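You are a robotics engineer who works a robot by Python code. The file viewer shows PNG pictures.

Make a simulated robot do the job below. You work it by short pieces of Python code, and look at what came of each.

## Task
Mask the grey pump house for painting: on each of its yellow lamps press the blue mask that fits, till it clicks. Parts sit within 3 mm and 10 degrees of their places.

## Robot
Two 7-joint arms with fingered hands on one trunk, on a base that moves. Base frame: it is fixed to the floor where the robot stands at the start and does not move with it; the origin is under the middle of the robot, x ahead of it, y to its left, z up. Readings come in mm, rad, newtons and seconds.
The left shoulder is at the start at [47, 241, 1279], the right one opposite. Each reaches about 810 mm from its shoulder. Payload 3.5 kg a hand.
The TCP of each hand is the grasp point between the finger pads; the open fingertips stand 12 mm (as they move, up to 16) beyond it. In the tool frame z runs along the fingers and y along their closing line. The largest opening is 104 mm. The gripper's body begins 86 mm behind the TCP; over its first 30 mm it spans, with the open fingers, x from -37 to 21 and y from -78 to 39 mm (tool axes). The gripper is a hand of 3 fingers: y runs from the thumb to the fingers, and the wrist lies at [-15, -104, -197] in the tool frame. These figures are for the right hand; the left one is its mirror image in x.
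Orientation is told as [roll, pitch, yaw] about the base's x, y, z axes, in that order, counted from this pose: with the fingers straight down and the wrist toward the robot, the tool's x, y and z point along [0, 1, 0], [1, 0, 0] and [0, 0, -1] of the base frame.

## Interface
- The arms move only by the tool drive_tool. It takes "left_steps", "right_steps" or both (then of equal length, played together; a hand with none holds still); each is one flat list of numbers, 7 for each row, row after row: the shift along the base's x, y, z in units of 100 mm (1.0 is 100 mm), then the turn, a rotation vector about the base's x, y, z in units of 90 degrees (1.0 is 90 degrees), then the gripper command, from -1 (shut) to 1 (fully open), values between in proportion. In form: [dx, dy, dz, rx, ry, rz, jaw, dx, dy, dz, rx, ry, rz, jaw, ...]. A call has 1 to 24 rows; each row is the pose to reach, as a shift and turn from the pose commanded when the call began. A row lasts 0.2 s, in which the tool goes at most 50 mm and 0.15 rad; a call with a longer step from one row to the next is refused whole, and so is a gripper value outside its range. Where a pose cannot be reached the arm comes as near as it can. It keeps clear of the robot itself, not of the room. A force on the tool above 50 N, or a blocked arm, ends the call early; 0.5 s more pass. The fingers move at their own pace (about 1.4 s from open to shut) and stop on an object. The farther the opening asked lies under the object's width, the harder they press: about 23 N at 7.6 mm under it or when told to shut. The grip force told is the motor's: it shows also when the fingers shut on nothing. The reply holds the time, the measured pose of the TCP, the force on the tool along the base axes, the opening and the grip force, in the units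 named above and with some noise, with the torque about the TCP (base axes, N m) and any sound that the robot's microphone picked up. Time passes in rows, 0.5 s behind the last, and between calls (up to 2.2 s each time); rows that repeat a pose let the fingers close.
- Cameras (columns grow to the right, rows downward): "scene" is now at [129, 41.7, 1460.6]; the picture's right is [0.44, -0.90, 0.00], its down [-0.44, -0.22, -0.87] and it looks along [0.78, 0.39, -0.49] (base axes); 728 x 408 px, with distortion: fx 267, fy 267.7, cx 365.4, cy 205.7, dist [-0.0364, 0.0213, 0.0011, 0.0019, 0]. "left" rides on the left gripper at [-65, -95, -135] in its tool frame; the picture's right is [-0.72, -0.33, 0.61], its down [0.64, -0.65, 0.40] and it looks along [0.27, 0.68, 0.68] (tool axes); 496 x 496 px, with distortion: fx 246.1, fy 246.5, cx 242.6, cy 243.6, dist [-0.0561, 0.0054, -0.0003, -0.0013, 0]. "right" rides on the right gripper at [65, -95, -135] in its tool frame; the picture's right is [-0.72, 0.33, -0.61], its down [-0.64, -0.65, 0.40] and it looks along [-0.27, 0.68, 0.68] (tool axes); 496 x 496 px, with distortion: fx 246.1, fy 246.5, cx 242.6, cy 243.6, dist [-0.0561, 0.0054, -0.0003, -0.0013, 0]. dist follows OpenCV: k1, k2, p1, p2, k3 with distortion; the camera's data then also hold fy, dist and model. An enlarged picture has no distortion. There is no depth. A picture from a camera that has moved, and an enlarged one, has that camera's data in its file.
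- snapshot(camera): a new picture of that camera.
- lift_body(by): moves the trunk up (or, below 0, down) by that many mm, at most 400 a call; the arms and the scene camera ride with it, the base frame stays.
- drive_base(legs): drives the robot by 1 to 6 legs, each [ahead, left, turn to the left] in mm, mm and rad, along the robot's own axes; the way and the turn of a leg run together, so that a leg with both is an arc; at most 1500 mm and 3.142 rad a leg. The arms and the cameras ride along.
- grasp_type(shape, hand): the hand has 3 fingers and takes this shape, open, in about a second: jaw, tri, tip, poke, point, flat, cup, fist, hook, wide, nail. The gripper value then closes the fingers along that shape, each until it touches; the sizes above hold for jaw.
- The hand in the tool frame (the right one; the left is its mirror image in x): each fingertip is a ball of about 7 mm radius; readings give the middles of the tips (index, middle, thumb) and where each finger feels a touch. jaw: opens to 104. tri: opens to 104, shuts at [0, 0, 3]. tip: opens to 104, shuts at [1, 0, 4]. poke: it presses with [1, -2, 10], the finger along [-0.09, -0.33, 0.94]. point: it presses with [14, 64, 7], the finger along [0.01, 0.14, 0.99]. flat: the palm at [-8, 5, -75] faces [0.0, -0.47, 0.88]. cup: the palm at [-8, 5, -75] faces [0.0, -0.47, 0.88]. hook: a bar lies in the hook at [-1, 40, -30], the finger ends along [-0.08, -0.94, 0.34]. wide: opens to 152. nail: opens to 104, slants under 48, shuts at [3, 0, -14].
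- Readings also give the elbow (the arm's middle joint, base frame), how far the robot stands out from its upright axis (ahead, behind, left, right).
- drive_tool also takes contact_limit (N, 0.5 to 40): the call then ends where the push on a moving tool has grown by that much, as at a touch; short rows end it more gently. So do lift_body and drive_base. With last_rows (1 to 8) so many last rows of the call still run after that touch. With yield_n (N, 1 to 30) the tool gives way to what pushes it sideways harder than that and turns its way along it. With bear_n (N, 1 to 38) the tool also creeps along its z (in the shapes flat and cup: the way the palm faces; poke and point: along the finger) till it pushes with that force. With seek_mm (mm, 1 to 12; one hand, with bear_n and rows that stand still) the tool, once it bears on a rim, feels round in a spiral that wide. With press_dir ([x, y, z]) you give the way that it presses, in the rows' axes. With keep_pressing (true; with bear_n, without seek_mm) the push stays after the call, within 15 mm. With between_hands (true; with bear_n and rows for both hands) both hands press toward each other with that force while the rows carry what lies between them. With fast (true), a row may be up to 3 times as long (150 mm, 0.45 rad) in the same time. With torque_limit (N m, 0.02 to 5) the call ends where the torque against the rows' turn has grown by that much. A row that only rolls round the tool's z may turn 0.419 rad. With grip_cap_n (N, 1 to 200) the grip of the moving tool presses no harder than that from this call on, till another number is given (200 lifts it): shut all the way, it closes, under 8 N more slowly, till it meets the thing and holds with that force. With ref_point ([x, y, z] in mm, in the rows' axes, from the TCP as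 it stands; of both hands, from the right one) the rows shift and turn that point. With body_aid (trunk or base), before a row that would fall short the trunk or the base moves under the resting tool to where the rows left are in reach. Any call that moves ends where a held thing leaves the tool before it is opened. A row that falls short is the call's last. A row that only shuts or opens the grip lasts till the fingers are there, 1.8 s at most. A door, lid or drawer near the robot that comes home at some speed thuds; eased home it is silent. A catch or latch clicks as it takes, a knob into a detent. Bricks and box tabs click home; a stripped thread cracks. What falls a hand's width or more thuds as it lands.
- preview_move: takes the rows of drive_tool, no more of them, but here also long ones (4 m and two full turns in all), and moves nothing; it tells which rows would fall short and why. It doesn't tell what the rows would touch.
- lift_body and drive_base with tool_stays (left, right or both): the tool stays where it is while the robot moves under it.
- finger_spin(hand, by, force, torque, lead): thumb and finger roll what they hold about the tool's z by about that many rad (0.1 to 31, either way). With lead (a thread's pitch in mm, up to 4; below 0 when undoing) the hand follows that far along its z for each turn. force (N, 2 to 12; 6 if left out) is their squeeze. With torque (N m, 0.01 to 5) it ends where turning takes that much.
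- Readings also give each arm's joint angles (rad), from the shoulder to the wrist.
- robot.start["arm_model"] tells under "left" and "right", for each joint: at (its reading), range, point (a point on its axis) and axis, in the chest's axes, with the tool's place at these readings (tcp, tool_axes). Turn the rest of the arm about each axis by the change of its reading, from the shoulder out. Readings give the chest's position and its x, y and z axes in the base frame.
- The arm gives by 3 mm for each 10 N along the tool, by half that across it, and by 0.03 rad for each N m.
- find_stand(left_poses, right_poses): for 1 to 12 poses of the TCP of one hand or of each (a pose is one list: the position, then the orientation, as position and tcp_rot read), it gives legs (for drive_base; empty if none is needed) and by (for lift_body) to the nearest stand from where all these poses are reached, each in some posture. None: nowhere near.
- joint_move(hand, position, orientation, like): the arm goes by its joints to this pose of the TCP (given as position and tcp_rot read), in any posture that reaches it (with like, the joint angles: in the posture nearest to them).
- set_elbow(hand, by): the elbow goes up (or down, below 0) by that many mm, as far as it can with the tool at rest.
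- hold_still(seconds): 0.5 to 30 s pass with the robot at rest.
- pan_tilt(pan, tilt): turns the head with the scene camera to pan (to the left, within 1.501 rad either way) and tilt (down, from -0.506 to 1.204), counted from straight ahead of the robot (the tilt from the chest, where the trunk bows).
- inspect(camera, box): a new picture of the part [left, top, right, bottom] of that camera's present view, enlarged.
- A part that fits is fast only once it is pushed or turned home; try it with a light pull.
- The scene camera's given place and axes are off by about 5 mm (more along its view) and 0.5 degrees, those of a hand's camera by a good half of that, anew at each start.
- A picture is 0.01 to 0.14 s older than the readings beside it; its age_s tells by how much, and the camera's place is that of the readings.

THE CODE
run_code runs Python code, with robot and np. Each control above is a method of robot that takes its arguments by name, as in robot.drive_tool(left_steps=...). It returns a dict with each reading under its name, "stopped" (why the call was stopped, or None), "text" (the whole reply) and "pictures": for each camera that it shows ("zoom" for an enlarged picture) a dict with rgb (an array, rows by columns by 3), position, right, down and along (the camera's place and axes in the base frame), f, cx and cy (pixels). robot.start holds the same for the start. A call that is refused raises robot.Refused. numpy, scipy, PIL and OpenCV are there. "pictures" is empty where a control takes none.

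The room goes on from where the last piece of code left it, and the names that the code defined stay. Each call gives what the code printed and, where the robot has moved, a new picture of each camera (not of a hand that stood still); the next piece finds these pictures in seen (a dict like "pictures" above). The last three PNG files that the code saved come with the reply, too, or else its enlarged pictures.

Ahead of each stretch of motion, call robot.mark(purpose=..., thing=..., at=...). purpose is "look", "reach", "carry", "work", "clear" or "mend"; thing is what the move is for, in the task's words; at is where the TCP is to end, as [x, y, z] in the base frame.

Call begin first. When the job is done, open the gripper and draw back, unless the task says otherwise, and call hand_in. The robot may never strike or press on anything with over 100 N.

Request:
begin()

```text
The code runs in /workdir/runs/start0.
time_s: 0.0
left_position: [479.6, 334.6, 1054.4]
left_tcp_rot: [-0.001, 0.0, -0.001]
left_force: [0.2, 0.2, -0.3]
left_ft_torque: [-0.01, -0.02, 0.01]
left_opening: 103.5
left_grasp_force: 0.0
left_shape: jaw
left_fingertips: [[-6.0, 58.6, 2.9], [11.5, 58.8, 3.8], [0.5, -58.8, 2.3]]
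left_joint angles: [0.569, 0.939, -0.283, 2.065, 0.81, -1.524, 0.557]
left_elbow: [157.9, 480.4, 1132.1]
right_position: [461.7, -48.2, 1080.3]
right_tcp_rot: [0.0, 0.0, 0.0]
right_force: [-0.4, -0.4, 0.3]
right_ft_torque: [0.0, 0.07, -0.01]
right_opening: 103.7
right_grasp_force: 0.0
right_shape: jaw
right_fingertips: [[6.3, 58.9, 3.3], [-11.2, 58.5, 4.3], [0.5, -59.1, 2.5]]
right_joint angles: [1.354, 0.391, -1.265, 2.014, -2.405, 1.789, -1.754]
right_elbow: [326.9, -329.8, 1206.3]
trunk travel left (down, up): [-375.0, 379.0]
robot x, y, heading: [2.6, -0.3, -0.0]
stands out: [556.0, 240.0, 557.0, 393.0]
chest position: [27.3, -0.0, 1280.4]
chest axes: [[0.9972, 0.0, -0.0753], [0.0, 1.0, 0.0], [0.0753, 0.0, 0.9972]]
head pan, tilt: [0.461, 0.513]
at 0 s; pictures: scene, right, left
```

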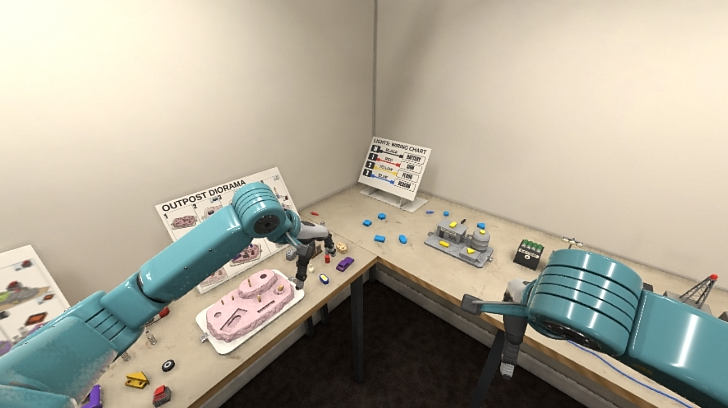

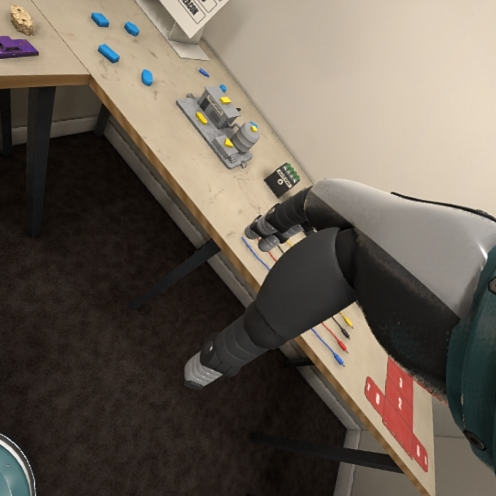

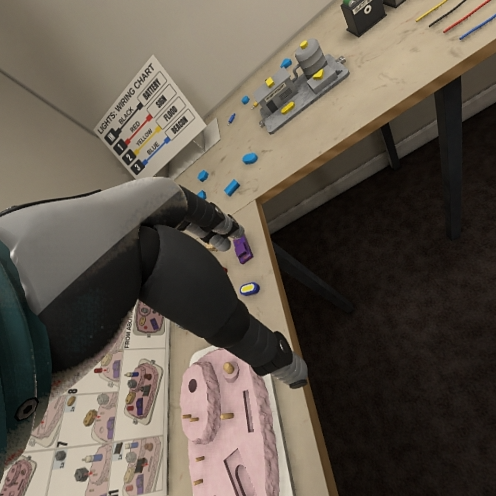

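```python
from PIL import Image
import cv2
print(robot.start.keys())
for k,v in robot.start['pictures'].items():
    print(k,{a:(b if a!='rgb' else b.shape) for a,b in v.items()})
r=robot.inspect(camera='scene',box=[350,190,510,280]); z0=r['pictures']['zoom']; print(r['text'])
r=robot.inspect(camera='right',box=[165,70,275,180]); z1=r['pictures']['zoom']
r=robot.inspect(camera='left',box=[235,25,355,145]); z2=r['pictures']['zoom']
print({a:(b if a!='rgb' else b.shape) for a,b in z0.items()})
```

```text
dict_keys(['stopped', 'text', 'time_s', 'left_position', 'left_tcp_rot', 'left_force', 'left_ft_torque', 'left_opening', 'left_grasp_force', 'left_shape', 'left_fingertips', 'left_joint angles', 'left_elbow', 'right_position', 'right_tcp_rot', 'right_force', 'right_ft_torque', 'right_opening', 'right_grasp_force', 'right_shape', 'right_fingertips', 'right_joint angles', 'right_elbow', 'trunk travel left (down, up)', 'robot x, y, heading', 'stands out', 'chest position', 'chest axes', 'head pan, tilt', 'pictures', 'arm_model'])
scene {'position': array([ 129. ,   41.7, 1460.6]), 'right': array([ 0.4446, -0.8957,  0.    ]), 'down': array([-0.4401, -0.2185, -0.871 ]), 'along': array([ 0.7801,  0.3873, -0.4914]), 'f': 267.0, 'cx': 365.4, 'cy': 205.7, 'fy': 267.7, 'dist': array([-0.0364,  0.0213,  0.0011,  0.0019,  0.    ]), 'model': 'radial', 'age_s': 0.029, 'rgb': (408, 728, 3)}
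right {'position': array([ 368.2,   17.6, 1214.8]), 'right': array([ 0.3269, -0.7178,  0.6147]), 'down': array([-0.6526, -0.642 , -0.4025]), 'along': array([ 0.6835, -0.2695, -0.6783]), 'f': 246.1, 'cx': 242.6, 'cy': 243.6, 'fy': 246.5, 'dist': array([-0.0561,  0.0054, -0.0003, -0.0013,  0.    ]), 'model': 'radial', 'age_s': 0.02, 'rgb': (496, 496, 3)}
left {'position': array([ 385.6,  269.5, 1187.7]), 'right': array([-0.3268, -0.7201, -0.6122]), 'down': array([-0.6537,  0.64  , -0.4039]), 'along': array([ 0.6827,  0.2682, -0.6798]), 'f': 246.1, 'cx': 242.6, 'cy': 243.6, 'fy': 246.5, 'dist': array([-0.0561,  0.0054, -0.0003, -0.0013,  0.    ]), 'model': 'radial', 'age_s': 0.041, 'rgb': (496, 496, 3)}
4.52 times; it has an f, cx and cy of its own
{'position': array([ 129. ,   41.7, 1460.6]), 'right': array([ 0.4446, -0.8957,  0.    ]), 'down': array([-0.4401, -0.2185, -0.871 ]), 'along': array([ 0.7801,  0.3873, -0.4914]), 'f': 1205.8, 'cx': 70.1, 'cy': 71.7, 'age_s': 0.029, 'rgb': (409, 728, 3)}
at 0 s; pictures: 002_zoom.png, 003_zoom.png, 004_zoom.png
```

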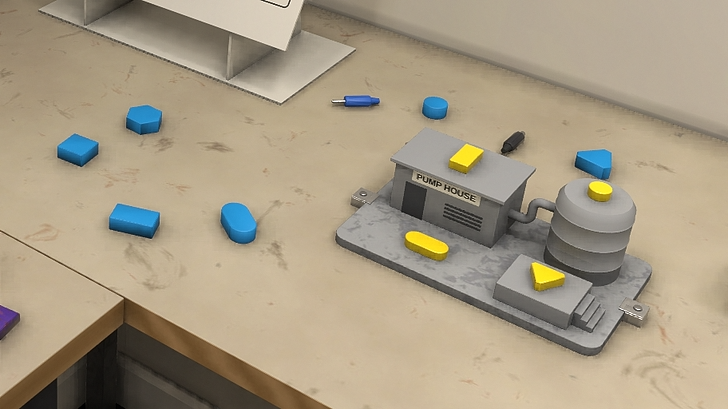

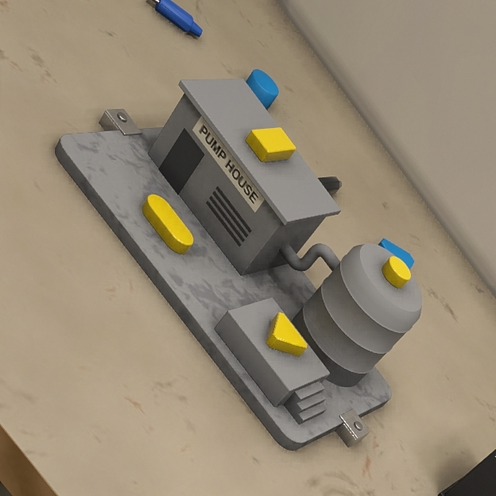

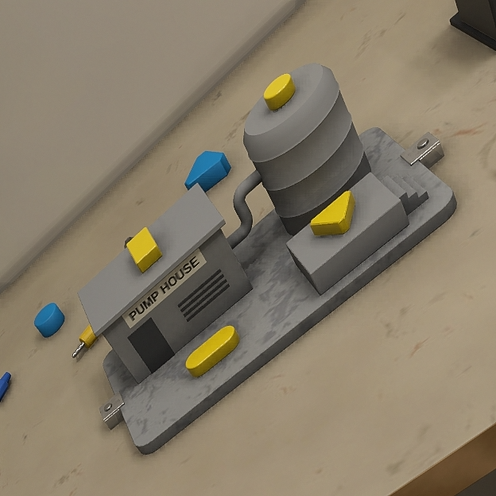

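```python
def ray(c,u,v):
    x=(u-c['cx'])/c['f']; y=(v-c['cy'])/c.get('fy',c['f'])
    if 'dist' in c and c['dist'] is not None:
        K=np.array([[c['f'],0,c['cx']],[0,c.get('fy',c['f']),c['cy']],[0,0,1.]])
        x,y=cv2.undistortPoints(np.array([[[u,v]]],float),K,np.array(c['dist'],float))[0,0]
    d=np.array(c['along'])+x*np.array(c['right'])+y*np.array(c['down'])
    return np.array(c['position'],float),d/np.linalg.norm(d)
def proj(c,P):
    P=np.atleast_2d(np.array(P,float))-c['position']
    Q=np.stack([P@c['right'],P@c['down'],P@c['along']],1)
    x=Q[:,0]/Q[:,2];y=Q[:,1]/Q[:,2]
    if 'dist' in c and c['dist'] is not None:
        k1,k2,p1,p2,k3=c['dist'];r2=x*x+y*y;s=1+k1*r2+k2*r2*r2+k3*r2**3
        x,y=x*s+2*p1*x*y+p2*(r2+2*x*x), y*s+p1*(r2+2*y*y)+2*p2*x*y
    return np.stack([c['cx']+c['f']*x,c['cy']+c.get('fy',c['f'])*y],1)
def tri(obs):
    A=np.zeros((3,3));b=np.zeros(3);L=[]
    for c,u,v in obs:
        o,d=ray(c,u,v);M=np.eye(3)-np.outer(d,d);A+=M;b+=M@o;L.append((o,M))
    P=np.linalg.solve(A,b)
    return P,[round(float(np.linalg.norm(M@(P-o))),1) for o,M in L]
def onz(c,u,v,z):
    o,d=ray(c,u,v);return o+d*(z-o[2])/d[2]
np.set_printoptions(precision=3,suppress=True,linewidth=160)
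print('rect',tri([(z0,466,156),(z1,271,140),(z2,143,245)]))
print('oval',tri([(z0,426,242),(z1,167,220),(z2,211,348)]))
print('tri',tri([(z0,546,273),(z1,287,331),(z2,336,211)]))
print('round',tri([(z0,600,187),(z1,398,268),(z2,278,87)]))
print('corner',tri([(z0,391,158),(z1,179,82),(z2,92,331)]))
r=robot.inspect(camera='right',box=[80,5,165,90]); z3=r['pictures']['zoom']
r=robot.inspect(camera='left',box=[180,125,270,215]); z4=r['pictures']['zoom']
r=robot.inspect(camera='scene',box=[410,205,510,270]); z5=r['pictures']['zoom']
```

```text
rect (array([1034.894,  121.93 ,  904.054]), [2.4, 3.1, 1.5])
oval (array([972.643, 134.129, 852.582]), [2.2, 2.9, 1.2])
tri (array([953.249,  40.648, 868.423]), [2.7, 4.0, 1.8])
round (array([1014.7  ,   17.389,  917.473]), [2.4, 3.4, 1.6])
corner (array([1018.844,  179.463,  895.394]), [2.9, 2.0, 1.4])
at 0 s; pictures: 005_zoom.png, 006_zoom.png, 007_zoom.png
```

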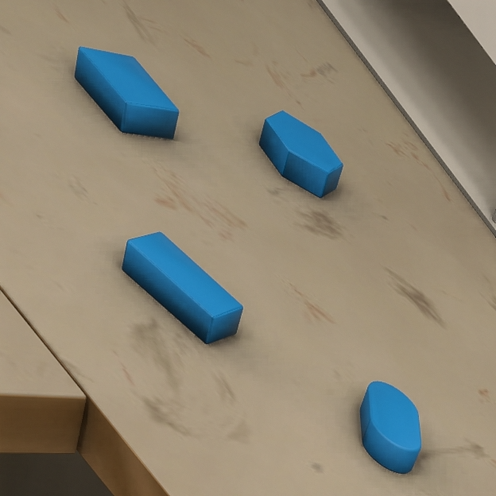

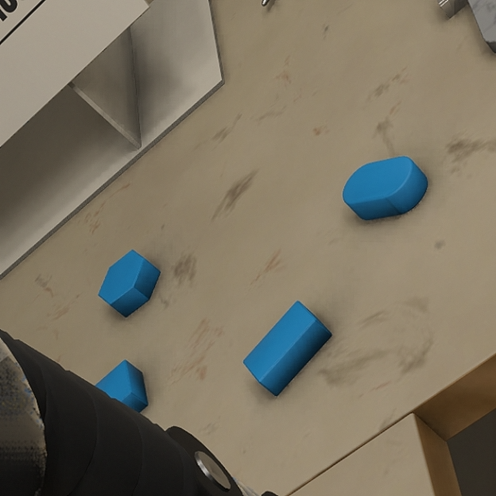

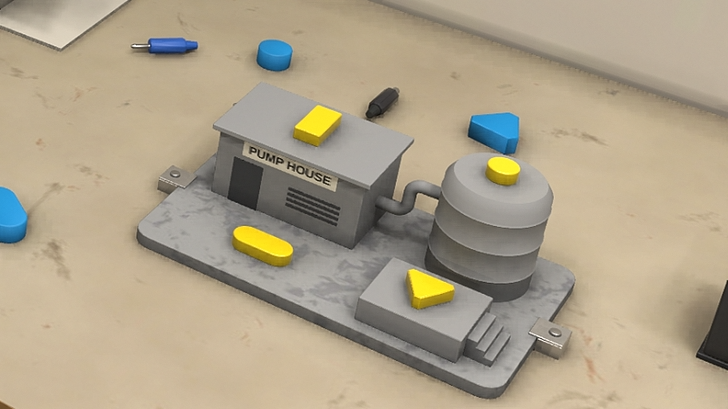

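```python
print('mrect',tri([(z0,135,214),(z3,184,274),(z4,279,340)]))
print('moval',tri([(z0,238,218),(z3,393,416),(z4,381,178)]))
print('mhex',tri([(z0,144,114),(z3,304,141),(z4,123,277)]))
print('mround',tri([(z0,435,102),(z1,263,81),(z2,47,315)]))
print('mtri',tri([(z0,596,157),(z2,205,165)]))
print('table corner',tri([(z0,125,297),(z3,86,396),(z4,414,413)]))
S=robot.start['pictures']
for n,(u,v) in dict(edge1=(377,257),edge2=(470,306),edge3=(640,400),left1=(300,324),left2=(200,404),wall1=(430,195),wall2=(650,267),card1=(412,212),card2=(425,201),card3=(361,193),batt=(525,268),batt2=(514,261)).items():
    print(n,onz(S['scene'],u,v,835))
for n,(u,v) in dict(sq=(78,146),plug=(355,101),plug2=(513,143)).items():
    print(n,onz(z0,u,v,843))
print(robot.start['arm_model'])
r=robot.inspect(camera='scene',box=[480,220,728,360])
r=robot.inspect(camera='scene',box=[240,200,480,408])
```

```text
mrect (array([902.156, 363.042, 851.536]), [1.4, 2.2, 0.8])
moval (array([935.599, 282.161, 852.803]), [2.4, 3.4, 1.0])
mhex (array([1053.485,  420.339,  852.747]), [1.3, 3.3, 2.0])
mround (array([1203.272,  175.401,  851.627]), [2.4, 3.9, 2.7])
mtri (array([1181.719,   21.048,  844.019]), [0.8, 0.8])
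table corner (array([817.439, 333.758, 835.896]), [1.8, 2.9, 1.1])
edge1 [808.386 332.952 835.   ]
edge2 [731.482   5.243 835.   ]
edge3 [ 640.658 -342.327  835.   ]
left1 [466.426 405.777 835.   ]
left2 [220.979 472.14  835.   ]
wall1 [1369.829  287.25   835.   ]
wall2 [1174.978 -522.585  835.   ]
card1 [1164.612  317.698  835.   ]
card2 [1294.866  292.844  835.   ]
card3 [1232.196  614.997  835.   ]
batt [ 978.803 -141.15   835.   ]
batt2 [1001.478 -107.037  835.   ]
sq [985.478 458.632 843.   ]
plug [1182.648  246.97   843.   ]
plug2 [1172.602   93.326  843.   ]
{'left': {'at': [0.5681, 0.93934, -0.28205, 2.0649, 0.81053, -1.52297, 0.55624], 'range': [[-1.15192, 2.96706], [-0.40143, 2.56563], [-2.56563, 2.56563], [0.03491, 2.51327], [-2.86234, 2.86234], [-2.00713, 2.00713], [-3.00197, 3.00197]], 'point': [[20.0, 173.5, 0.0], [20.0, 240.5, 0.0], [48.7, 313.6, -45.0], [142.5, 479.3, -140.6], [222.8, 450.4, -102.1], [349.4, 350.6, -2.8], [385.7, 350.6, -44.1]], 'axis': [[0.0, -1.0, 0.0], [0.8429, 0.0, 0.5381], [-0.3176, -0.8072, 0.4975], [0.1826, -0.5669, -0.8033], [-0.6686, 0.5275, -0.5242], [-0.3966, -0.8492, -0.3486], [-0.6603, 0.0001, 0.751]], 'slides': [False, False, False, False, False, False, False], 'tcp': [468.4, 335.5, -191.6], 'tool_axes': [[0.0, 1.0, -0.0001], [0.9972, 0.0, 0.0754], [0.0754, -0.0001, -0.9972]]}, 'right': {'at': [1.35368, 0.39078, -1.26606, 2.01446, -2.40489, 1.78826, -1.75371], 'range': [[-1.15192, 2.96706], [-0.40143, 2.56563], [-2.56563, 2.56563], [0.03491, 2.51327], [-2.86234, 2.86234], [-2.00713, 2.00713], [-3.00197, 3.00197]], 'point': [[20.0, -173.5, 0.0], [20.0, -240.5, 0.0], [101.7, -275.0, -18.0], [304.4, -330.1, -53.9], [332.2, -243.5, -31.5], [330.5, -61.8, 21.4], [366.9, -61.8, -19.9]], 'axis': [[0.0, -1.0, 0.0], [-0.2154, 0.0, -0.9765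], [0.9029, -0.3809, -0.1992], [0.0939, -0.2774, 0.9561], [-0.0087, 0.9601, 0.2794], [-0.7384, 0.1823, -0.6493], [0.6603, -0.0002, -0.751]], 'slides': [False, False, False, False, False, False, False], 'tcp': [449.6, -46.7, -167.5], 'tool_axes': [[0.0004, 1.0, 0.0001], [0.9972, -0.0004, 0.0754], [0.0754, 0.0, -0.9972]]}}
at 0 s; pictures: 008_zoom.png, 009_zoom.png
```

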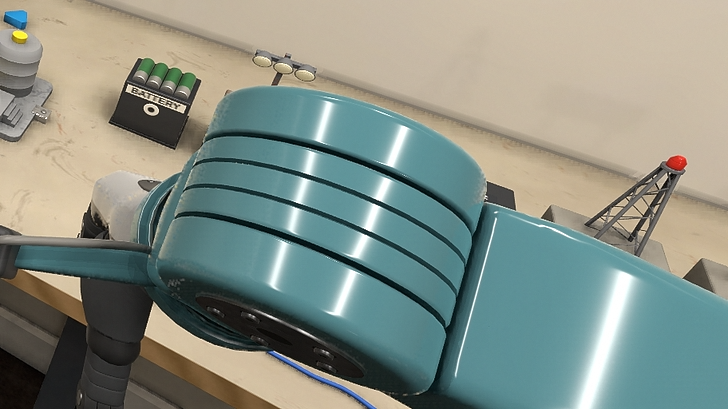

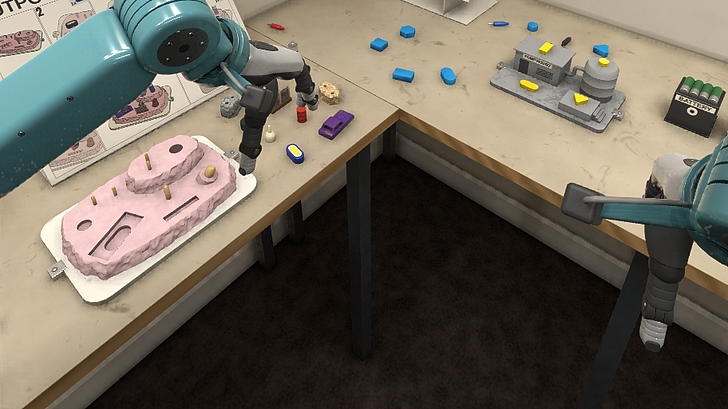

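```python
import os
def zoom_at(cam,c,P,mag=6):
    u,v=proj(c,P)[0]; H,W=c['rgb'].shape[:2]
    w,h=W/mag,H/mag
    l=min(max(u-w/2,0),W-w); t=min(max(v-h/2,0),H-h)
    return robot.inspect(camera=cam,box=[int(round(l)),int(round(t)),int(round(l+w)),int(round(t+h))])['pictures']['zoom']
def ortho(c,P,half=35,res=0.25):
    n=int(2*half/res); g=(np.arange(n)-n/2+.5)*res
    X,Y=np.meshgrid(-g,-g,indexing='ij')
    Q=np.stack([P[0]+X.ravel(),P[1]+Y.ravel(),np.full(n*n,P[2])],1)
    uv=proj(c,Q).astype(np.float32)
    return cv2.remap(np.ascontiguousarray(c['rgb']),uv[:,0].reshape(n,n),uv[:,1].reshape(n,n),cv2.INTER_CUBIC)
OBJ=dict(lrect=[1035,122,904],loval=[973,134,852.5],ltri=[953,41,868],lround=[1015,17,917],mrect=[902,363,851],moval=[936,282,851],mround=[1203,175,851],mtri=[1175,21,851],mhex=[1053,420,851],msq=[974,453,851])
V0={}
for cam in ['scene','left','right']:
    for k,P in OBJ.items():
        V0[cam,k]=zoom_at(cam,S[cam],P)
for name,ks in [('a',['lrect','loval','ltri','lround']),('b',['mrect','moval','mtri','mround','msq'])]:
    im=np.vstack([np.hstack([ortho(V0[cam,k],OBJ[k]) for k in ks]) for cam in ['scene','left','right']])
    Image.fromarray(im).save(name+'.png')
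```

```text
at 0 s; pictures: a.png, b.png
```

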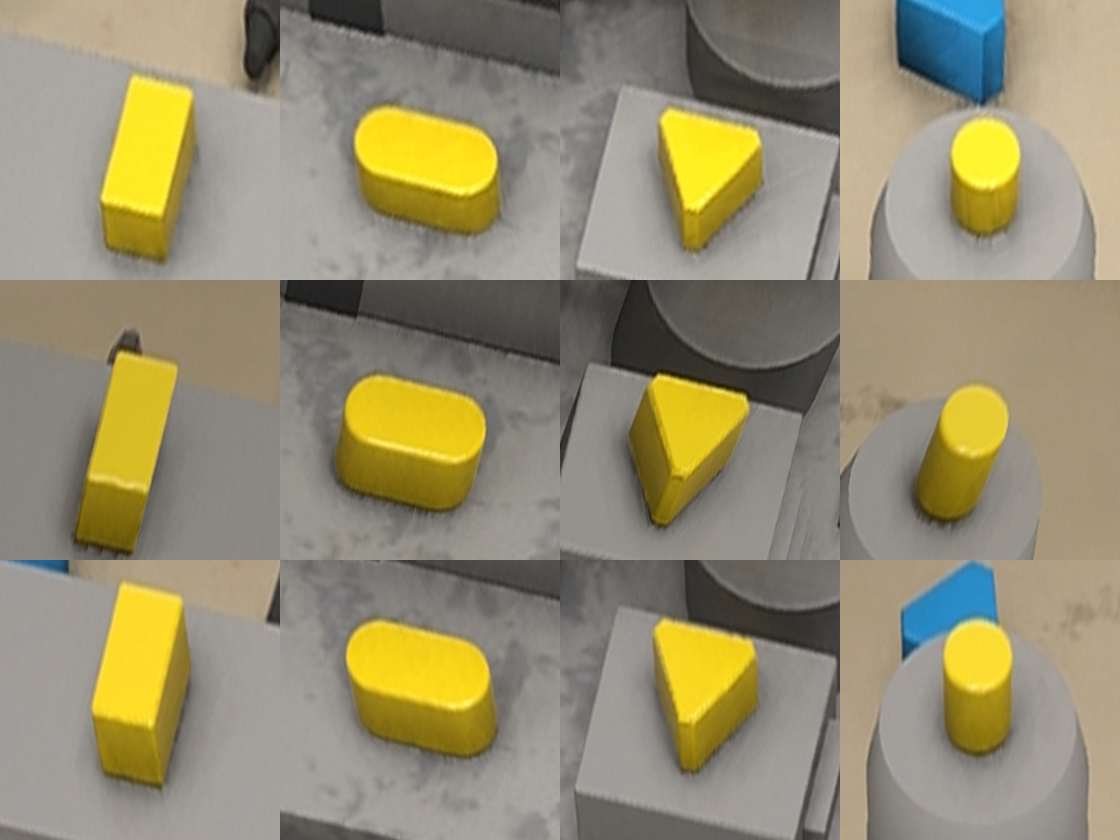

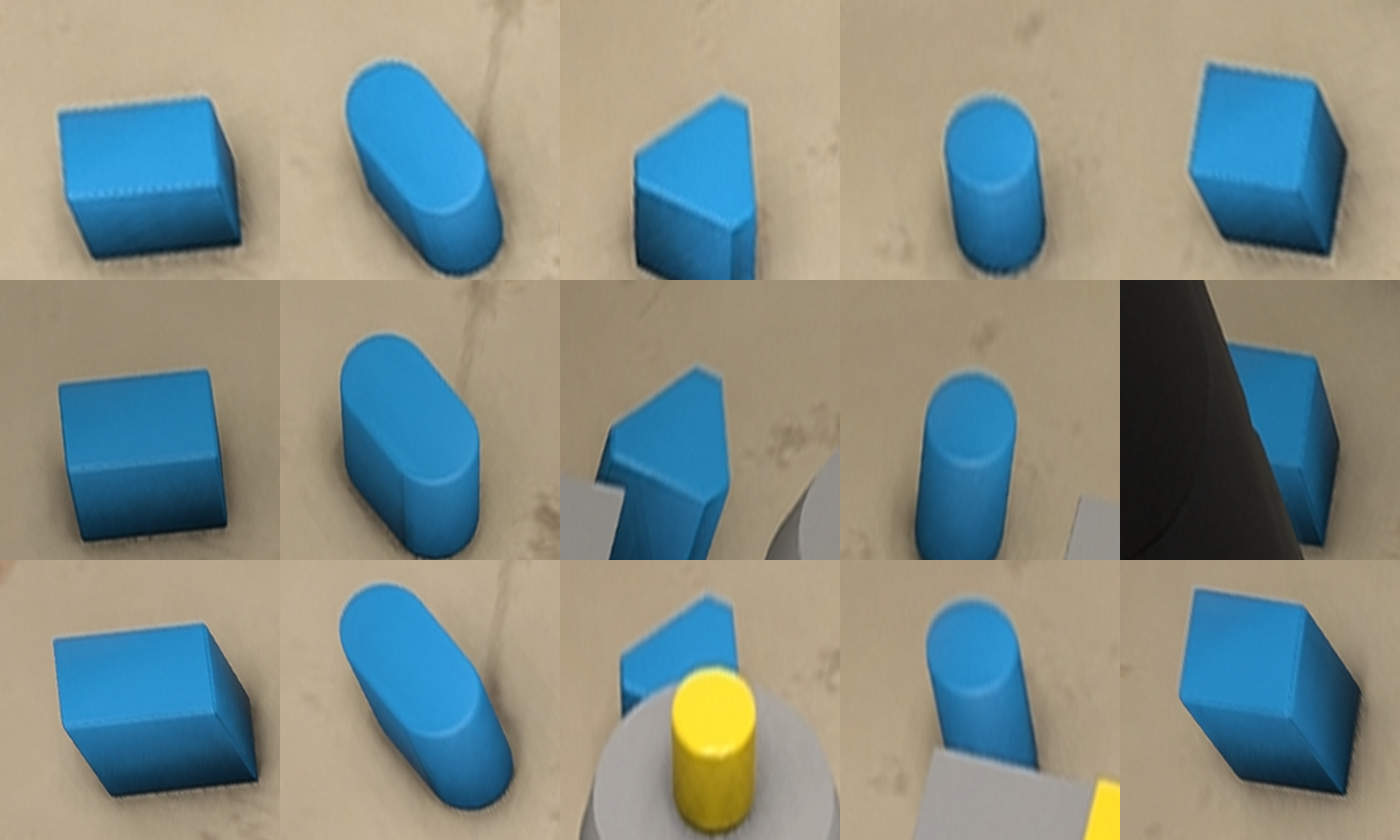

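```python
th0=np.radians(-14.3)
e1=np.array([np.cos(th0),np.sin(th0),0]);e2=np.array([-np.sin(th0),np.cos(th0),0])
def room(P): return np.array([P@e1,P@e2,P[2]])
for n,o in dict(FL=[(391,158),(179,82),(92,331)],BL=[(426,128),(245,78),(79,293)],BR=[(536,168),(340,210),(201,187)],FR=[(503,203),(287,225),(226,223)],wallFR=[(492,247),(243,275),(252,292)],wallFL=[(390,205),(151,155),(129,384)],platFL=[(496,281),(229,310),(286,245)]).items():
    P,e=tri([(c,*uv) for c,uv in zip([z0,z1,z2],o)]);print(n,P,room(P),e)
for k,P in OBJ.items(): print(k,room(np.array(P)))

from scipy.optimize import least_squares
from scipy.spatial import ConvexHull
from scipy import ndimage as ndi
def outline(kind,d):
    if kind=='rect':
        a,b=d[0]/2,d[1]/2; return np.array([[a,b],[-a,b],[-a,-b],[a,-b]])
    if kind=='oval':
        r=d[1]/2;a=d[0]/2-r;t=np.linspace(-np.pi/2,np.pi/2,25)
        h=np.stack([a+r*np.cos(t),r*np.sin(t)],1);return np.vstack([h,-h])
    if kind=='round':
        t=np.linspace(0,2*np.pi,48,endpoint=False);return d[0]/2*np.stack([np.cos(t),np.sin(t)],1)
    if kind=='tri': # d0 inradius, d1 distance to the cut corner; corner along +x
        ri,rc=d[0],d[1];w=(2*ri-rc)*np.tan(np.pi/6);out=[]
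        for k in range(3):
            c,s=np.cos(k*2*np.pi/3),np.sin(k*2*np.pi/3);R=np.array([[c,-s],[s,c]])
            out+= [R@[rc,-w],R@[rc,w]]
        return np.array(out)
def prism(kind,p,d,h,R=None):
    o=outline(kind,d);c,s=np.cos(p[3]),np.sin(p[3]);o=o@np.array([[c,s],[-s,c]])
    top=np.c_[o,np.zeros(len(o))];bot=np.c_[o,np.full(len(o),-h)]
    A=np.vstack([top,bot])
    if R is not None: A=A@R.T
    return A+np.array(p[:3])
def score(rgb,col):
    f=cv2.GaussianBlur(rgb.astype(np.float32),(0,0),0.8);R,G,B=f[...,0],f[...,1],f[...,2]
    if col=='y': return (np.minimum(R,G)-B)/(np.maximum(R,G)+12)
    return (B-R)/(B+12)
def contour(c,col,P,thr=None):
    s=score(c['rgb'],col);thr=thr or (0.5 if col=='y' else 0.36)
    m=(s>thr).astype(np.uint8);m=cv2.morphologyEx(m,cv2.MORPH_CLOSE,np.ones((3,3),np.uint8))
    lab,n=ndi.label(m);u,v=proj(c,P)[0];best=None
    for i in range(1,n+1):
        yy,xx=np.nonzero(lab==i)
        if len(yy)<60: continue
        dd=np.min(np.hypot(xx-u,yy-v))
        if best is None or dd<best[0]:best=(dd,i)
    m=ndi.binary_fill_holes(lab==best[1]).astype(np.uint8)
    cs,_=cv2.findContours(m,cv2.RETR_EXTERNAL,cv2.CHAIN_APPROX_NONE);q=max(cs,key=len)[:,0,:].astype(float)
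    H,W=m.shape;q=q[(q[:,0]>1)&(q[:,1]>1)&(q[:,0]<W-2)&(q[:,1]<H-2)]
    return q[::max(1,len(q)//150)]
def sdist(c,V,q):
    h=ConvexHull(proj(c,V)).equations
    return (q@h[:,:2].T+h[:,2]).max(1)+0.5
def mmpp(c,P): return ((np.array(P[:3])-c['position'])@c['along'])/c['f']
DIM=dict(lrect=([32,15.5],8),loval=([36,17],8),ltri=([8.5,14.5],8),lround=([17,17],8),mrect=([38,21.5],12),moval=([42,23],12),mtri=([11.5,18],12),mround=([23,23],12))
YAW=dict(lrect=-14,loval=76,ltri=166,lround=0,mrect=95,moval=27,mtri=97,mround=0)
def draw(c,V,q=None):
    im=np.ascontiguousarray(c['rgb']).copy();uv=proj(c,V);n=len(uv)//2
    cv2.polylines(im,[np.round(uv[:n]*16).astype(np.int32)],True,(255,0,0),1,cv2.LINE_AA,4)
    cv2.polylines(im,[np.round(uv[n:]*16).astype(np.int32)],True,(255,0,255),1,cv2.LINE_AA,4)
    if q is not None:
        for u,v in q: im[int(v),int(u)]=(0,255,0)
    return im
def crop(im,uv,half=110):
    return cv2.getRectSubPix(im,(2*half,2*half),(float(uv[0]),float(uv[1])))
F0={};rows=[]
for k in DIM:
    cams=['scene','left','right'] if k not in('mtri','mround') else (['scene'] if k=='mtri' else ['scene','left'])
    if k=='mtri': cams=['scene','left']
    cs=[V0[c,k] for c in cams];qs=[contour(c,'y' if k[0]=='l' else 'b',OBJ[k]) for c in cs]
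    def res(x):
        out=[]
        for i,(c,q) in enumerate(zip(cs,qs)):
            off=x[7+2*i]*c['right']+x[8+2*i]*c['down']
            V=prism(k[1:],x[:4],x[4:6],x[6])+off
            out.append(sdist(c,V,q)*mmpp(c,x))
        return np.concatenate(out+[x[7:]*0.05,[(x[3]-np.radians(YAW[k]))*0.01,(x[5]-DIM[k][0][1])*0.01]])
    x0=np.r_[OBJ[k],np.radians(YAW[k]),DIM[k][0],DIM[k][1],np.zeros(2*len(cs))]
    s=least_squares(res,x0,loss='cauchy',f_scale=0.3);x=s.x;F0[k]=x
    print(k,x[:3],'yaw',round(np.degrees(x[3]),1),'dims',x[4:7],'med',np.median(abs(s.fun)).round(2))
    c=cs[0];V=prism(k[1:],x[:4],x[4:6],x[6])+x[7]*c['right']+x[8]*c['down']
    rows.append(cv2.resize(crop(draw(c,V,qs[0]),proj(c,V).mean(0),55),None,fx=3,fy=3,interpolation=cv2.INTER_CUBIC))
Image.fromarray(np.vstack([np.hstack(rows[:4]),np.hstack(rows[4:])])).save('a.png')
```

```text
FL [1018.844  179.463  895.394] [942.949 425.556 895.394] [2.9, 2.0, 1.4]
BL [1080.536  163.248  895.681] [1006.735  425.081  895.681] [3.2, 5.1, 2.5]
BR [1060.096   67.542  892.777] [1010.566  327.292  892.777] [2.4, 5.0, 3.3]
FR [999.698  82.761 890.853] [948.282 327.122 890.853] [2.2, 4.1, 2.0]
wallFR [1009.544   85.604  839.828] [957.12  332.308 839.828] [3.2, 4.9, 2.2]
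wallFL [1036.509  176.645  838.949] [960.762 427.189 838.949] [5.3, 3.0, 3.0]
platFL [933.955  74.219 870.974] [886.685 302.606 870.974] [9.3, 4.0, 13.1]
lrect [972.797 373.864 904.   ]
loval [909.754 370.178 852.5  ]
ltri [913.345 275.12  868.   ]
lround [979.352 267.177 917.   ]
mrect [784.392 574.546 851.   ]
moval [837.345 504.454 851.   ]
mround [1122.501  466.718  851.   ]
mtri [1133.407  310.573  851.   ]
mhex [916.634 667.077 851.   ]
msq [831.931 679.541 851.   ]
lrect [973.562 108.475 937.123] yaw -13.5 dims [31.985 13.565  4.806] med 0.12
loval [965.534 134.02  857.56 ] yaw 76.0 dims [34.44  15.865  7.473] med 0.12
ltri [913.217  32.856 892.757] yaw 165.8 dims [ 7.188 12.754  7.571] med 0.14
lround [1016.701   16.109  916.62 ] yaw -47.2 dims [15.73  17.     7.555] med 0.12
mrect [897.258 358.308 854.399] yaw 96.1 dims [37.381 20.847 12.273] med 0.1
moval [948.319 290.994 843.51 ] yaw 39.6 dims [42.558 22.877 12.364] med 0.12
mtri [1183.406   19.892  843.181] yaw 95.3 dims [11.689 17.149 12.332] med 0.15
mround [1204.634  174.472  849.343] yaw -7.2 dims [22.567 23.    12.137] med 0.13
at 0 s; pictures: a.png
```

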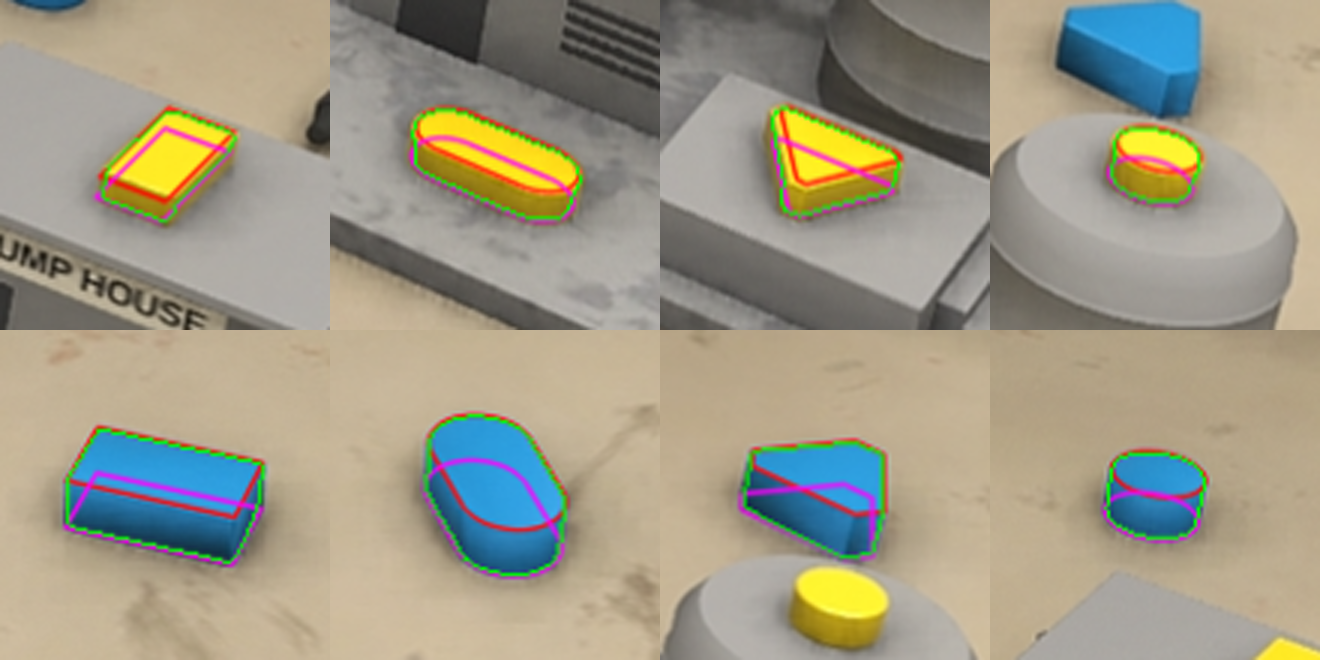

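```python
from scipy.spatial.transform import Rotation as Rot
def base(a,l,z): return a*e1+l*e2+np.array([0,0,z])
for n,o in dict(cardTR=[('scene',432,149),('left',153,54)],cardTL=[('scene',372,136),('left',93,130)],cardBR=[('scene',413,201),('left',207,128)],legL=[('scene',359,381),('left',455,238),('right',34,236)],legF=[('left',391,166),('right',135,305)]).items():
    P,e=tri([(S[c],u,v) for c,u,v in o]);print(n,P,room(P),e)
print('legL',room(onz(S['scene'],359,381,0)),'legF',room(onz(S['right'],135,305,0)),room(onz(S['left'],391,166,0)))
print('diorama card foot',room(onz(S['scene'],201,293,836)))
def pose(k,psi,dz=0): 
    P=OBJ[k];return [P[0],P[1],P[2]+dz,0,0,np.radians(psi)+th0]
sets=dict(
 allleft=dict(left_poses=[pose('mrect',20),pose('lrect',-90),pose('moval',-126),pose('loval',-90),pose('mtri',-70),pose('ltri',-120),pose('mround',-30),pose('lround',-30)]),
 allleft2=dict(left_poses=[pose('mrect',20),pose('lrect',-90),pose('moval',-36),pose('loval',0),pose('mtri',-10),pose('ltri',-60),pose('mround',-30),pose('lround',-30)]),
 allright=dict(right_poses=[pose('mrect',20),pose('lrect',90),pose('moval',54),pose('loval',90),pose('mtri',50),pose('ltri',120),pose('mround',30),pose('lround',30)]),
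 both=dict(left_poses=[pose('mrect',20),pose('lrect',-90),pose('moval',-126),pose('loval',-90),pose('mround',-30),pose('lround',-30)],right_poses=[pose('mtri',50),pose('ltri',120)]))
for n,s in sets.items():
    try:
        r=robot.find_stand(**{k:[list(map(float,p)) for p in v] for k,v in s.items()});print(n,r['text'])
    except robot.Refused as e: print(n,e)
```

```text
cardTR [1281.662  287.851 1102.737] [1170.851  595.501 1102.737] [0.8, 0.8]
cardTL [1341.946  603.874 1105.908] [1151.21   916.622 1105.908] [3.3, 3.3]
cardBR [1180.855  322.511  883.217] [1064.607  604.188  883.217] [0.1, 0.1]
legL [476.551 167.026 819.034] [420.53  279.558 819.034] [67.3, 31.9, 37.0]
legF [565.655  55.337 848.317] [534.46  193.338 848.317] [101.4, 101.4]
legL [658.763 585.531   0.   ] legF [803.357  87.318   0.   ] [1285.302   96.637    0.   ]
diorama card foot [218.245 823.05  836.   ]
allleft legs: [[450.0, 0.0, 0.0], [0.0, 0.0, -0.524]]
by: -300.0
allleft2 legs: [[525.0, 0.0, 0.0], [0.0, 0.0, -0.262]]
by: -100.0
allright legs: [[525.0, 225.0, 0.0], [0.0, 0.0, 0.262]]
by: -200.0
both legs: [[675.0, 150.0, 0.0]]
by: 0.0
at 0 s; pictures: scene
```

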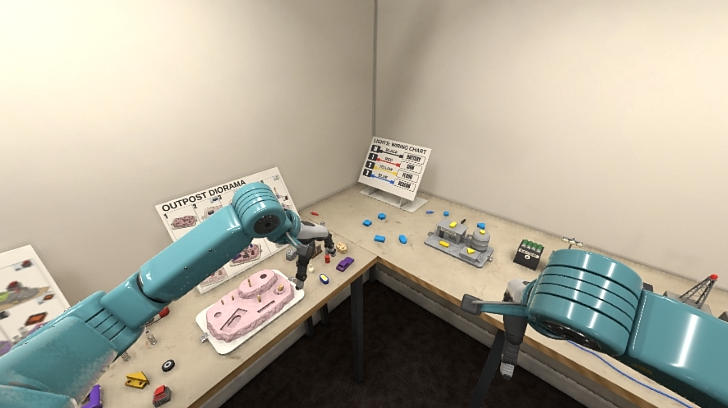

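```python
for z in (150,250,350,600,900):
    print(z,[onz(S['right'],u,v,z)[:2].round() for u,v in [(0,433),(20,452),(32,475),(35,495)]])
AM=robot.start['arm_model']
def fk(side,q):
    m=AM[side];R=np.eye(3);t=np.zeros(3);pts=[]
    for i in range(7):
        p=np.array(m['point'][i]);a=np.array(m['axis'][i]);a=a/np.linalg.norm(a)
        pts.append(R@p+t)
        Ri=Rot.from_rotvec(a*(q[i]-m['at'][i])).as_matrix()
        t=t+R@(p-Ri@p);R=R@Ri
    return R@np.array(m['tcp'])+t,R@np.array(m['tool_axes']).T,np.array(pts)
R0=np.array([[0,1,0],[1,0,0],[0,0,-1.]]).T
def Rtool(rpy): return Rot.from_euler('xyz',rpy).as_matrix()@R0
def ik(side,chest,Rc,P,Rt,q0):
    Pl=Rc.T@(np.array(P)-chest);Rl=Rc.T@Rt;rg=np.array(AM[side]['range'])
    def f(q):
        p,R,_=fk(side,q)
        return np.r_[p-Pl,200*Rot.from_matrix(R@Rl.T).as_rotvec(),0.3*(q-q0)]
    s=least_squares(f,np.clip(q0,rg[:,0]+.06,rg[:,1]-.06),bounds=(rg[:,0]+.05,rg[:,1]-.05))
    return s.x,np.linalg.norm(s.fun[:6]),fk(side,s.x)[2]@Rc.T+chest
m=AM['left'];pp=np.array(m['point']);print(np.linalg.norm(pp[3]-pp[1]),np.linalg.norm(pp[5]-pp[3]),np.linalg.norm(pp[6]-pp[5]))
def chest_at(a,l,psi,dz,pitch=0.075,fw=25):
    h=np.radians(psi)+th0;Rz=Rot.from_euler('z',h).as_matrix()
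    return base(a,l,1280+dz)+Rz@[fw,0,0],Rz@Rot.from_euler('y',pitch).as_matrix()
seq=[('mrect',20),('lrect',-90),('moval',-36),('loval',0),('moval',-126),('loval',-90),('mtri',-10),('ltri',-60),('mtri',-70),('ltri',-120),('ltri',0),('mround',-20),('lround',-20)]
for st in [(480,170,0,-150),(480,200,-10,-150),(500,200,0,-100)]:
    ch,Rc=chest_at(*st);print(st)
    for k,psi in seq:
        p=pose(k,psi);q,e,pts=ik('left',ch,Rc,p[:3],Rtool(p[3:]),np.array(m['at']))
        print('  ',k,psi,round(e,1),q.round(2),'elbow',room(pts[3]).round())
r=robot.inspect(camera='right',box=[0,300,196,496])
```

```text
150 [array([232.,  -7.]), array([214., -83.]), array([ 181., -148.]), array([ 147., -187.])]
250 [array([245.,  -4.]), array([229., -73.]), array([ 199., -132.]), array([ 167., -168.])]
350 [array([258.,  -2.]), array([243., -64.]), array([ 216., -117.]), array([ 188., -148.])]
600 [array([290.,   4.]), array([279., -40.]), array([260., -78.]), array([ 240., -100.])]
900 [array([328.,  10.]), array([323., -12.]), array([313., -31.]), array([303., -43.])]
302.98523066314635 279.92881237914753 54.985270754994026
(480, 170, 0, -150)
   mrect 20 16.8 [-0.42  2.52 -0.58  2.46 -0.24 -0.62  2.85] elbow [ 658.  600. 1324.]
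   lrect -90 0.0 [ 0.94  0.51 -0.41  1.47  1.38 -1.81 -0.97] elbow [748. 547. 975.]
   moval -36 0.0 [ 0.43  1.69 -0.73  2.26  1.39 -0.56  0.04] elbow [ 539.  712. 1152.]
   loval 0 0.0 [ 0.54  0.66 -0.58  2.29  0.42 -1.72  0.83] elbow [658. 583. 918.]
   moval -126 0.0 [ 0.64  0.95 -0.42  1.69  1.74 -1.96 -1.63] elbow [647. 649. 986.]
   loval -90 0.0 [ 0.69  0.63 -0.41  1.77  1.41 -1.68 -0.9 ] elbow [690. 579. 938.]
   mtri -10 0.0 [ 1.07  0.23 -0.68  1.14  0.5  -1.27  0.34] elbow [787. 460. 985.]
   ltri -60 0.0 [ 0.74  0.56 -0.63  2.02  1.04 -1.47 -0.1 ] elbow [707. 556. 935.]
   mtri -70 6.4 [ 1.42  0.05 -0.44  0.2   1.05 -1.28 -1.28] elbow [ 825.  412. 1087.]
   ltri -120 0.0 [ 0.92  0.31 -0.58  1.52  1.41 -1.91 -1.19] elbow [758. 488. 952.]
   ltri 0 0.0 [ 0.71  0.37 -0.79  2.2   0.27 -1.91  0.92] elbow [713. 502. 909.]
   mround -20 0.0 [ 1.01  0.51 -0.5   1.12  0.84 -1.23 -0.18] elbow [758. 545. 989.]
   lround -20 0.0 [ 0.93  0.39 -0.7   1.95  0.61 -1.7   0.56] elbow [755. 507. 957.]
(480, 200, -10, -150)
   mrect 20 45.9 [-0.22  2.4  -0.92  2.46 -0.46 -0.52  2.95] elbow [ 679.  633. 1322.]
   lrect -90 0.0 [ 0.77  0.7  -0.29  1.7   1.45 -1.75 -0.82] elbow [768. 584. 964.]
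   moval -36 0.0 [ 0.53  1.97 -1.06  2.42  1.03 -0.31  0.48] elbow [ 589.  718. 1218.]
   loval 0 0.0 [ 0.4   0.76 -0.48  2.43  0.39 -1.8   0.97] elbow [695. 608. 921.]
   moval -126 0.0 [ 0.2   0.99  0.05  1.9   1.75 -1.96 -1.51] elbow [658. 669. 969.]
   loval -90 0.0 [ 0.48  0.81 -0.26  1.97  1.45 -1.58 -0.77] elbow [711. 619. 942.]
   mtri -10 0.0 [ 0.95  0.42 -0.62  1.4   0.48 -1.37  0.48] elbow [813. 495. 966.]
   ltri -60 0.0 [ 0.63  0.71 -0.56  2.18  1.   -1.45  0.06] elbow [743. 586. 939.]
   mtri -70 0.0 [ 1.13  0.34 -0.44  0.85  1.08 -1.42 -0.94] elbow [ 841.  470. 1007.]
   ltri -120 0.0 [ 0.8   0.48 -0.5   1.71  1.46 -1.85 -1.05] elbow [786. 518. 940.]
   ltri 0 0.0 [ 0.8   0.57 -0.91  2.31  0.38 -1.96  1.23] elbow [777. 539. 941.]
   mround -20 0.0 [ 0.8   0.74 -0.4   1.41  0.86 -1.26  0.01] elbow [770. 592. 975.]
   lround -20 0.0 [ 0.85  0.51 -0.63  2.1   0.59 -1.78  0.68] elbow [793. 525. 951.]
(500, 200, 0, -100)
   mrect 20 24.2 [ 0.35  1.75 -1.05  2.46  0.29 -0.89  1.74] elbow [ 550.  742. 1211.]
   lrect -90 0.0 [ 0.82  0.5  -0.47  1.57  1.34 -1.69 -0.94] elbow [747. 575. 997.]
   moval -36 0.0 [ 0.2   1.58 -0.67  2.31  0.98 -0.54  0.33] elbow [ 569.  742. 1167.]
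   loval 0 0.0 [ 0.42  0.59 -0.68  2.28  0.23 -1.66  0.86] elbow [654. 594. 941.]
   moval -126 0.0 [ 0.44  0.81 -0.29  1.77  1.57 -1.95 -1.62] elbow [647. 654. 990.]
   loval -90 0.0 [ 0.58  0.62 -0.5   1.82  1.34 -1.54 -0.89] elbow [690. 605. 970.]
   mtri -10 0.0 [ 0.97  0.19 -0.72  1.18  0.42 -1.21  0.42] elbow [ 792.  479. 1007.]
   ltri -60 0.0 [ 0.65  0.53 -0.74  2.03  0.9  -1.37 -0.07] elbow [710. 576. 963.]
   mtri -70 0.0 [ 1.29  0.   -0.36  0.29  0.95 -1.24 -1.25] elbow [ 837.  432. 1098.]
   ltri -120 0.0 [ 0.82  0.29 -0.66  1.55  1.34 -1.79 -1.21] elbow [761. 511. 978.]
   ltri 0 0.0 [ 0.59  0.32 -0.89  2.16  0.1  -1.83  0.95] elbow [705. 513. 932.]
   mround -20 0.0 [ 0.88  0.5  -0.54  1.23  0.79 -1.15 -0.08] elbow [ 758.  572. 1008.]
   lround -20 0.0 [ 0.81  0.34 -0.78  1.97  0.47 -1.64  0.6 ] elbow [755. 522. 976.]
at 0 s; pictures: 045_zoom.png
```

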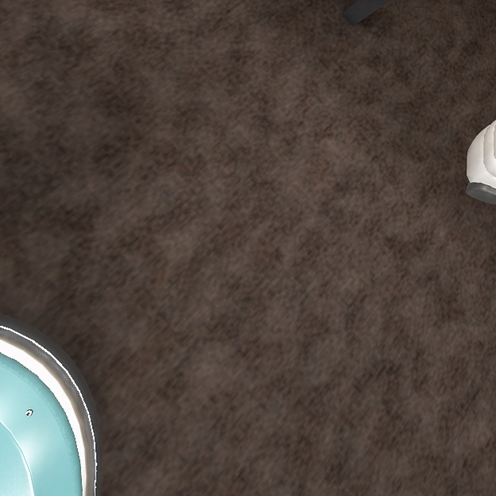

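```python
rg=np.array(AM['left']['range'])
def ikm(side,ch,Rc,P,Rt,q0):
    Pl=Rc.T@(np.array(P)-ch);Rl=Rc.T@Rt;rg=np.array(AM[side]['range']);mid=rg.mean(1);hw=(rg[:,1]-rg[:,0])/2
    def f(q):
        p,R,_=fk(side,q)
        return np.r_[p-Pl,200*Rot.from_matrix(R@Rl.T).as_rotvec(),3*((q-mid)/hw)**5,0.1*(q-q0)]
    s=least_squares(f,np.clip(q0,rg[:,0]+.06,rg[:,1]-.06),bounds=(rg[:,0]+.02,rg[:,1]-.02),max_nfev=40)
    q=s.x;return q,np.linalg.norm(s.fun[:6]),np.minimum(q-rg[:,0],rg[:,1]-q).min(),fk(side,q)[2]@Rc.T+ch
seq=[('mrect',20),('lrect',-90),('moval',-36),('loval',0),('moval',-126),('loval',-90),('mtri',-70),('ltri',-120),('mround',-50),('lround',-70)]
print(seq)
import time;t=time.time()
for st in [(330,150,0,0),(380,150,0,0),(420,120,0,0),(460,120,0,0),(500,120,0,0),(500,120,10,0),(500,170,10,0),(520,200,0,0),(520,200,-15,0),(500,120,0,-70),(480,170,-15,-70)]:
    ch,Rc=chest_at(*st);o=[]
    for k,psi in seq:
        p=pose(k,psi);q,e,mg,pts=ikm('left',ch,Rc,p[:3],Rtool(p[3:]),np.array(AM['left']['at']))
        o.append('%5.2f'%mg if e<1 else 'X%4d'%e)
    print(st,' '.join(o))
print(time.time()-t)
for n,(u,v) in dict(flood=(572,240),beacon=(713,277)).items():
    o,d=ray(S['scene'],u,v)
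    print(n,[room(o+d*((a-o@e1)/(d@e1))).round() for a in (950,1000,1050,1100)])
print('flood base',room(onz(S['left'],393,8,836)),'batt',room(onz(S['left'],358,37,836)),'beacon base',room(onz(S['scene'],690,307,850)))
```

```text
[('mrect', 20), ('lrect', -90), ('moval', -36), ('loval', 0), ('moval', -126), ('loval', -90), ('mtri', -70), ('ltri', -120), ('mround', -50), ('lround', -70)]
(330, 150, 0, 0)  0.76 X  41  1.07  0.85 X  20 X  12 X 140 X  38 X 123 X  15
(380, 150, 0, 0)  0.60 X   9  0.93  0.88  0.42  0.75 X 103 X   7 X  87  0.69
(420, 120, 0, 0)  0.55  0.65  0.85  0.74  0.47  0.77 X  75  0.59 X  65  0.90
(460, 120, 0, 0)  0.45  0.72  0.72  0.59  0.54  0.83 X  48  0.67 X  39  0.96
(500, 120, 0, 0)  0.37  0.77  0.61  0.45  0.59  0.87 X  21  0.73 X  14  0.91
(500, 120, 10, 0)  0.45  0.72  0.72  0.59  0.53  0.82 X  49  0.66 X  40  0.86
(500, 170, 10, 0)  0.34  0.76  0.61  0.60  0.59  0.87 X  49  0.65 X  30  0.76
(520, 200, 0, 0)  0.18  0.84  0.39  0.40  0.68  0.82 X   7  0.79  0.67  0.84
(520, 200, -15, 0)  0.14  0.72  0.29  0.23  0.68  0.59  0.95  0.77  1.02  0.56
(500, 120, 0, -70)  0.19  0.72  0.44  0.28  0.54  0.82 X   5  0.69  0.36  0.80
(480, 170, -15, -70)  0.05  0.80  0.26  0.14  0.72  0.61  0.83  0.77  0.91  0.61
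18.163642168045044
flood [array([ 950.,   23., 1011.]), array([1000.,   20.,  984.]), array([1050.,   18.,  957.]), array([1100.,   15.,  930.])]
beacon [array([ 950., -222., 1032.]), array([1000., -240., 1006.]), array([1050., -257.,  981.]), array([1100., -275.,  955.])]
flood base [1001.226   62.18   836.   ] batt [995.627 152.219 836.   ] beacon base [1091.173 -278.273  850.   ]
at 0 s; pictures: none, as the robot has not moved
```

```python
def leg_to(cur,tgt,hd):
    th=hd-cur[2];d=np.array(tgt[:2])-np.array(cur[:2]);a=-(cur[2]+th/2)
    d=np.array([[np.cos(a),-np.sin(a)],[np.sin(a),np.cos(a)]])@d/np.sinc(th/2/np.pi)
    return [float(d[0]),float(d[1]),float(th)]
leg=leg_to(robot.start['robot x, y, heading'],base(440,140,0),th0);print(leg)
robot.mark(purpose='reach',thing='blue rectangular mask',at=[float(v) for v in base(917,475,1054)])
r=robot.drive_base(legs=[leg]);print(r['text'])
robot.mark(purpose='look',thing='grey pump house and blue masks',at=[float(v) for v in r['left_position']])
r=robot.pan_tilt(pan=0.5,tilt=0.9);print(r['text'])
```

```text
[452.56043295019623, 84.33843966619975, -0.24958208303518914]
time_s: 2.8
left_position: [996.5, 237.5, 1055.4]
left_tcp_rot: [-0.001, 0.0, -0.249]
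left_force: [0.1, 0.4, -0.3]
left_ft_torque: [0.0, -0.01, -0.02]
left_opening: 103.5
left_grasp_force: 0.1
left_shape: jaw
left_fingertips: [[-6.0, 58.6, 2.9], [11.5, 58.8, 3.8], [0.5, -58.8, 2.3]]
left_joint angles: [0.569, 0.939, -0.283, 2.065, 0.812, -1.524, 0.557]
left_elbow: [719.6, 453.9, 1130.9]
right_position: [887.6, -128.3, 1079.5]
right_tcp_rot: [0.0, 0.001, -0.248]
right_force: [-0.4, 1.2, -0.2]
right_ft_torque: [0.0, -0.03, 0.0]
right_opening: 103.7
right_grasp_force: 0.1
right_shape: jaw
right_fingertips: [[6.3, 58.9, 3.3], [-11.2, 58.5, 4.3], [0.5, -59.1, 2.5]]
right_joint angles: [1.354, 0.391, -1.265, 2.014, -2.405, 1.789, -1.754]
right_elbow: [685.3, -371.5, 1204.9]
trunk travel left (down, up): [-375.0, 379.0]
robot x, y, heading: [447.8, 26.8, -0.247]
stands out: [555.0, 240.0, 557.0, 393.0]
chest position: [476.0, 22.6, 1280.0]
chest axes: [[0.9667, -0.2447, -0.0746], [0.2454, 0.9694, 0.0002], [0.0723, -0.0185, 0.9972]]
head pan, tilt: [0.461, 0.513]
time_s: 4.1
left_position: [997.6, 236.8, 1055.7]
left_tcp_rot: [-0.001, 0.0, -0.249]
left_force: [-1.1, -0.1, 0.6]
left_ft_torque: [0.01, -0.02, 0.02]
left_opening: 103.5
left_grasp_force: 0.0
left_shape: jaw
left_fingertips: [[-6.0, 58.6, 2.9], [11.5, 58.8, 3.8], [0.5, -58.8, 2.3]]
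left_joint angles: [0.569, 0.939, -0.283, 2.065, 0.81, -1.524, 0.557]
left_elbow: [721.3, 454.7, 1131.1]
right_position: [888.6, -128.5, 1079.6]
right_tcp_rot: [0.0, 0.001, -0.248]
right_force: [-0.3, 0.2, -0.3]
right_ft_torque: [-0.02, 0.0, 0.0]
right_opening: 103.7
right_grasp_force: 0.0
right_shape: jaw
right_fingertips: [[6.3, 58.9, 3.3], [-11.2, 58.5, 4.3], [0.5, -59.1, 2.5]]
right_joint angles: [1.354, 0.391, -1.265, 2.014, -2.405, 1.789, -1.754]
right_elbow: [686.5, -370.1, 1202.3]
trunk travel left (down, up): [-375.0, 379.0]
robot x, y, heading: [448.3, 26.8, -0.247]
stands out: [556.0, 240.0, 557.0, 393.0]
chest position: [476.6, 23.3, 1280.3]
chest axes: [[0.9666, -0.2448, -0.0753], [0.2455, 0.9694, 0.0], [0.073, -0.0185, 0.9972]]
head pan, tilt: [0.499, 0.899]
at 4 s; pictures: scene, right, left
```

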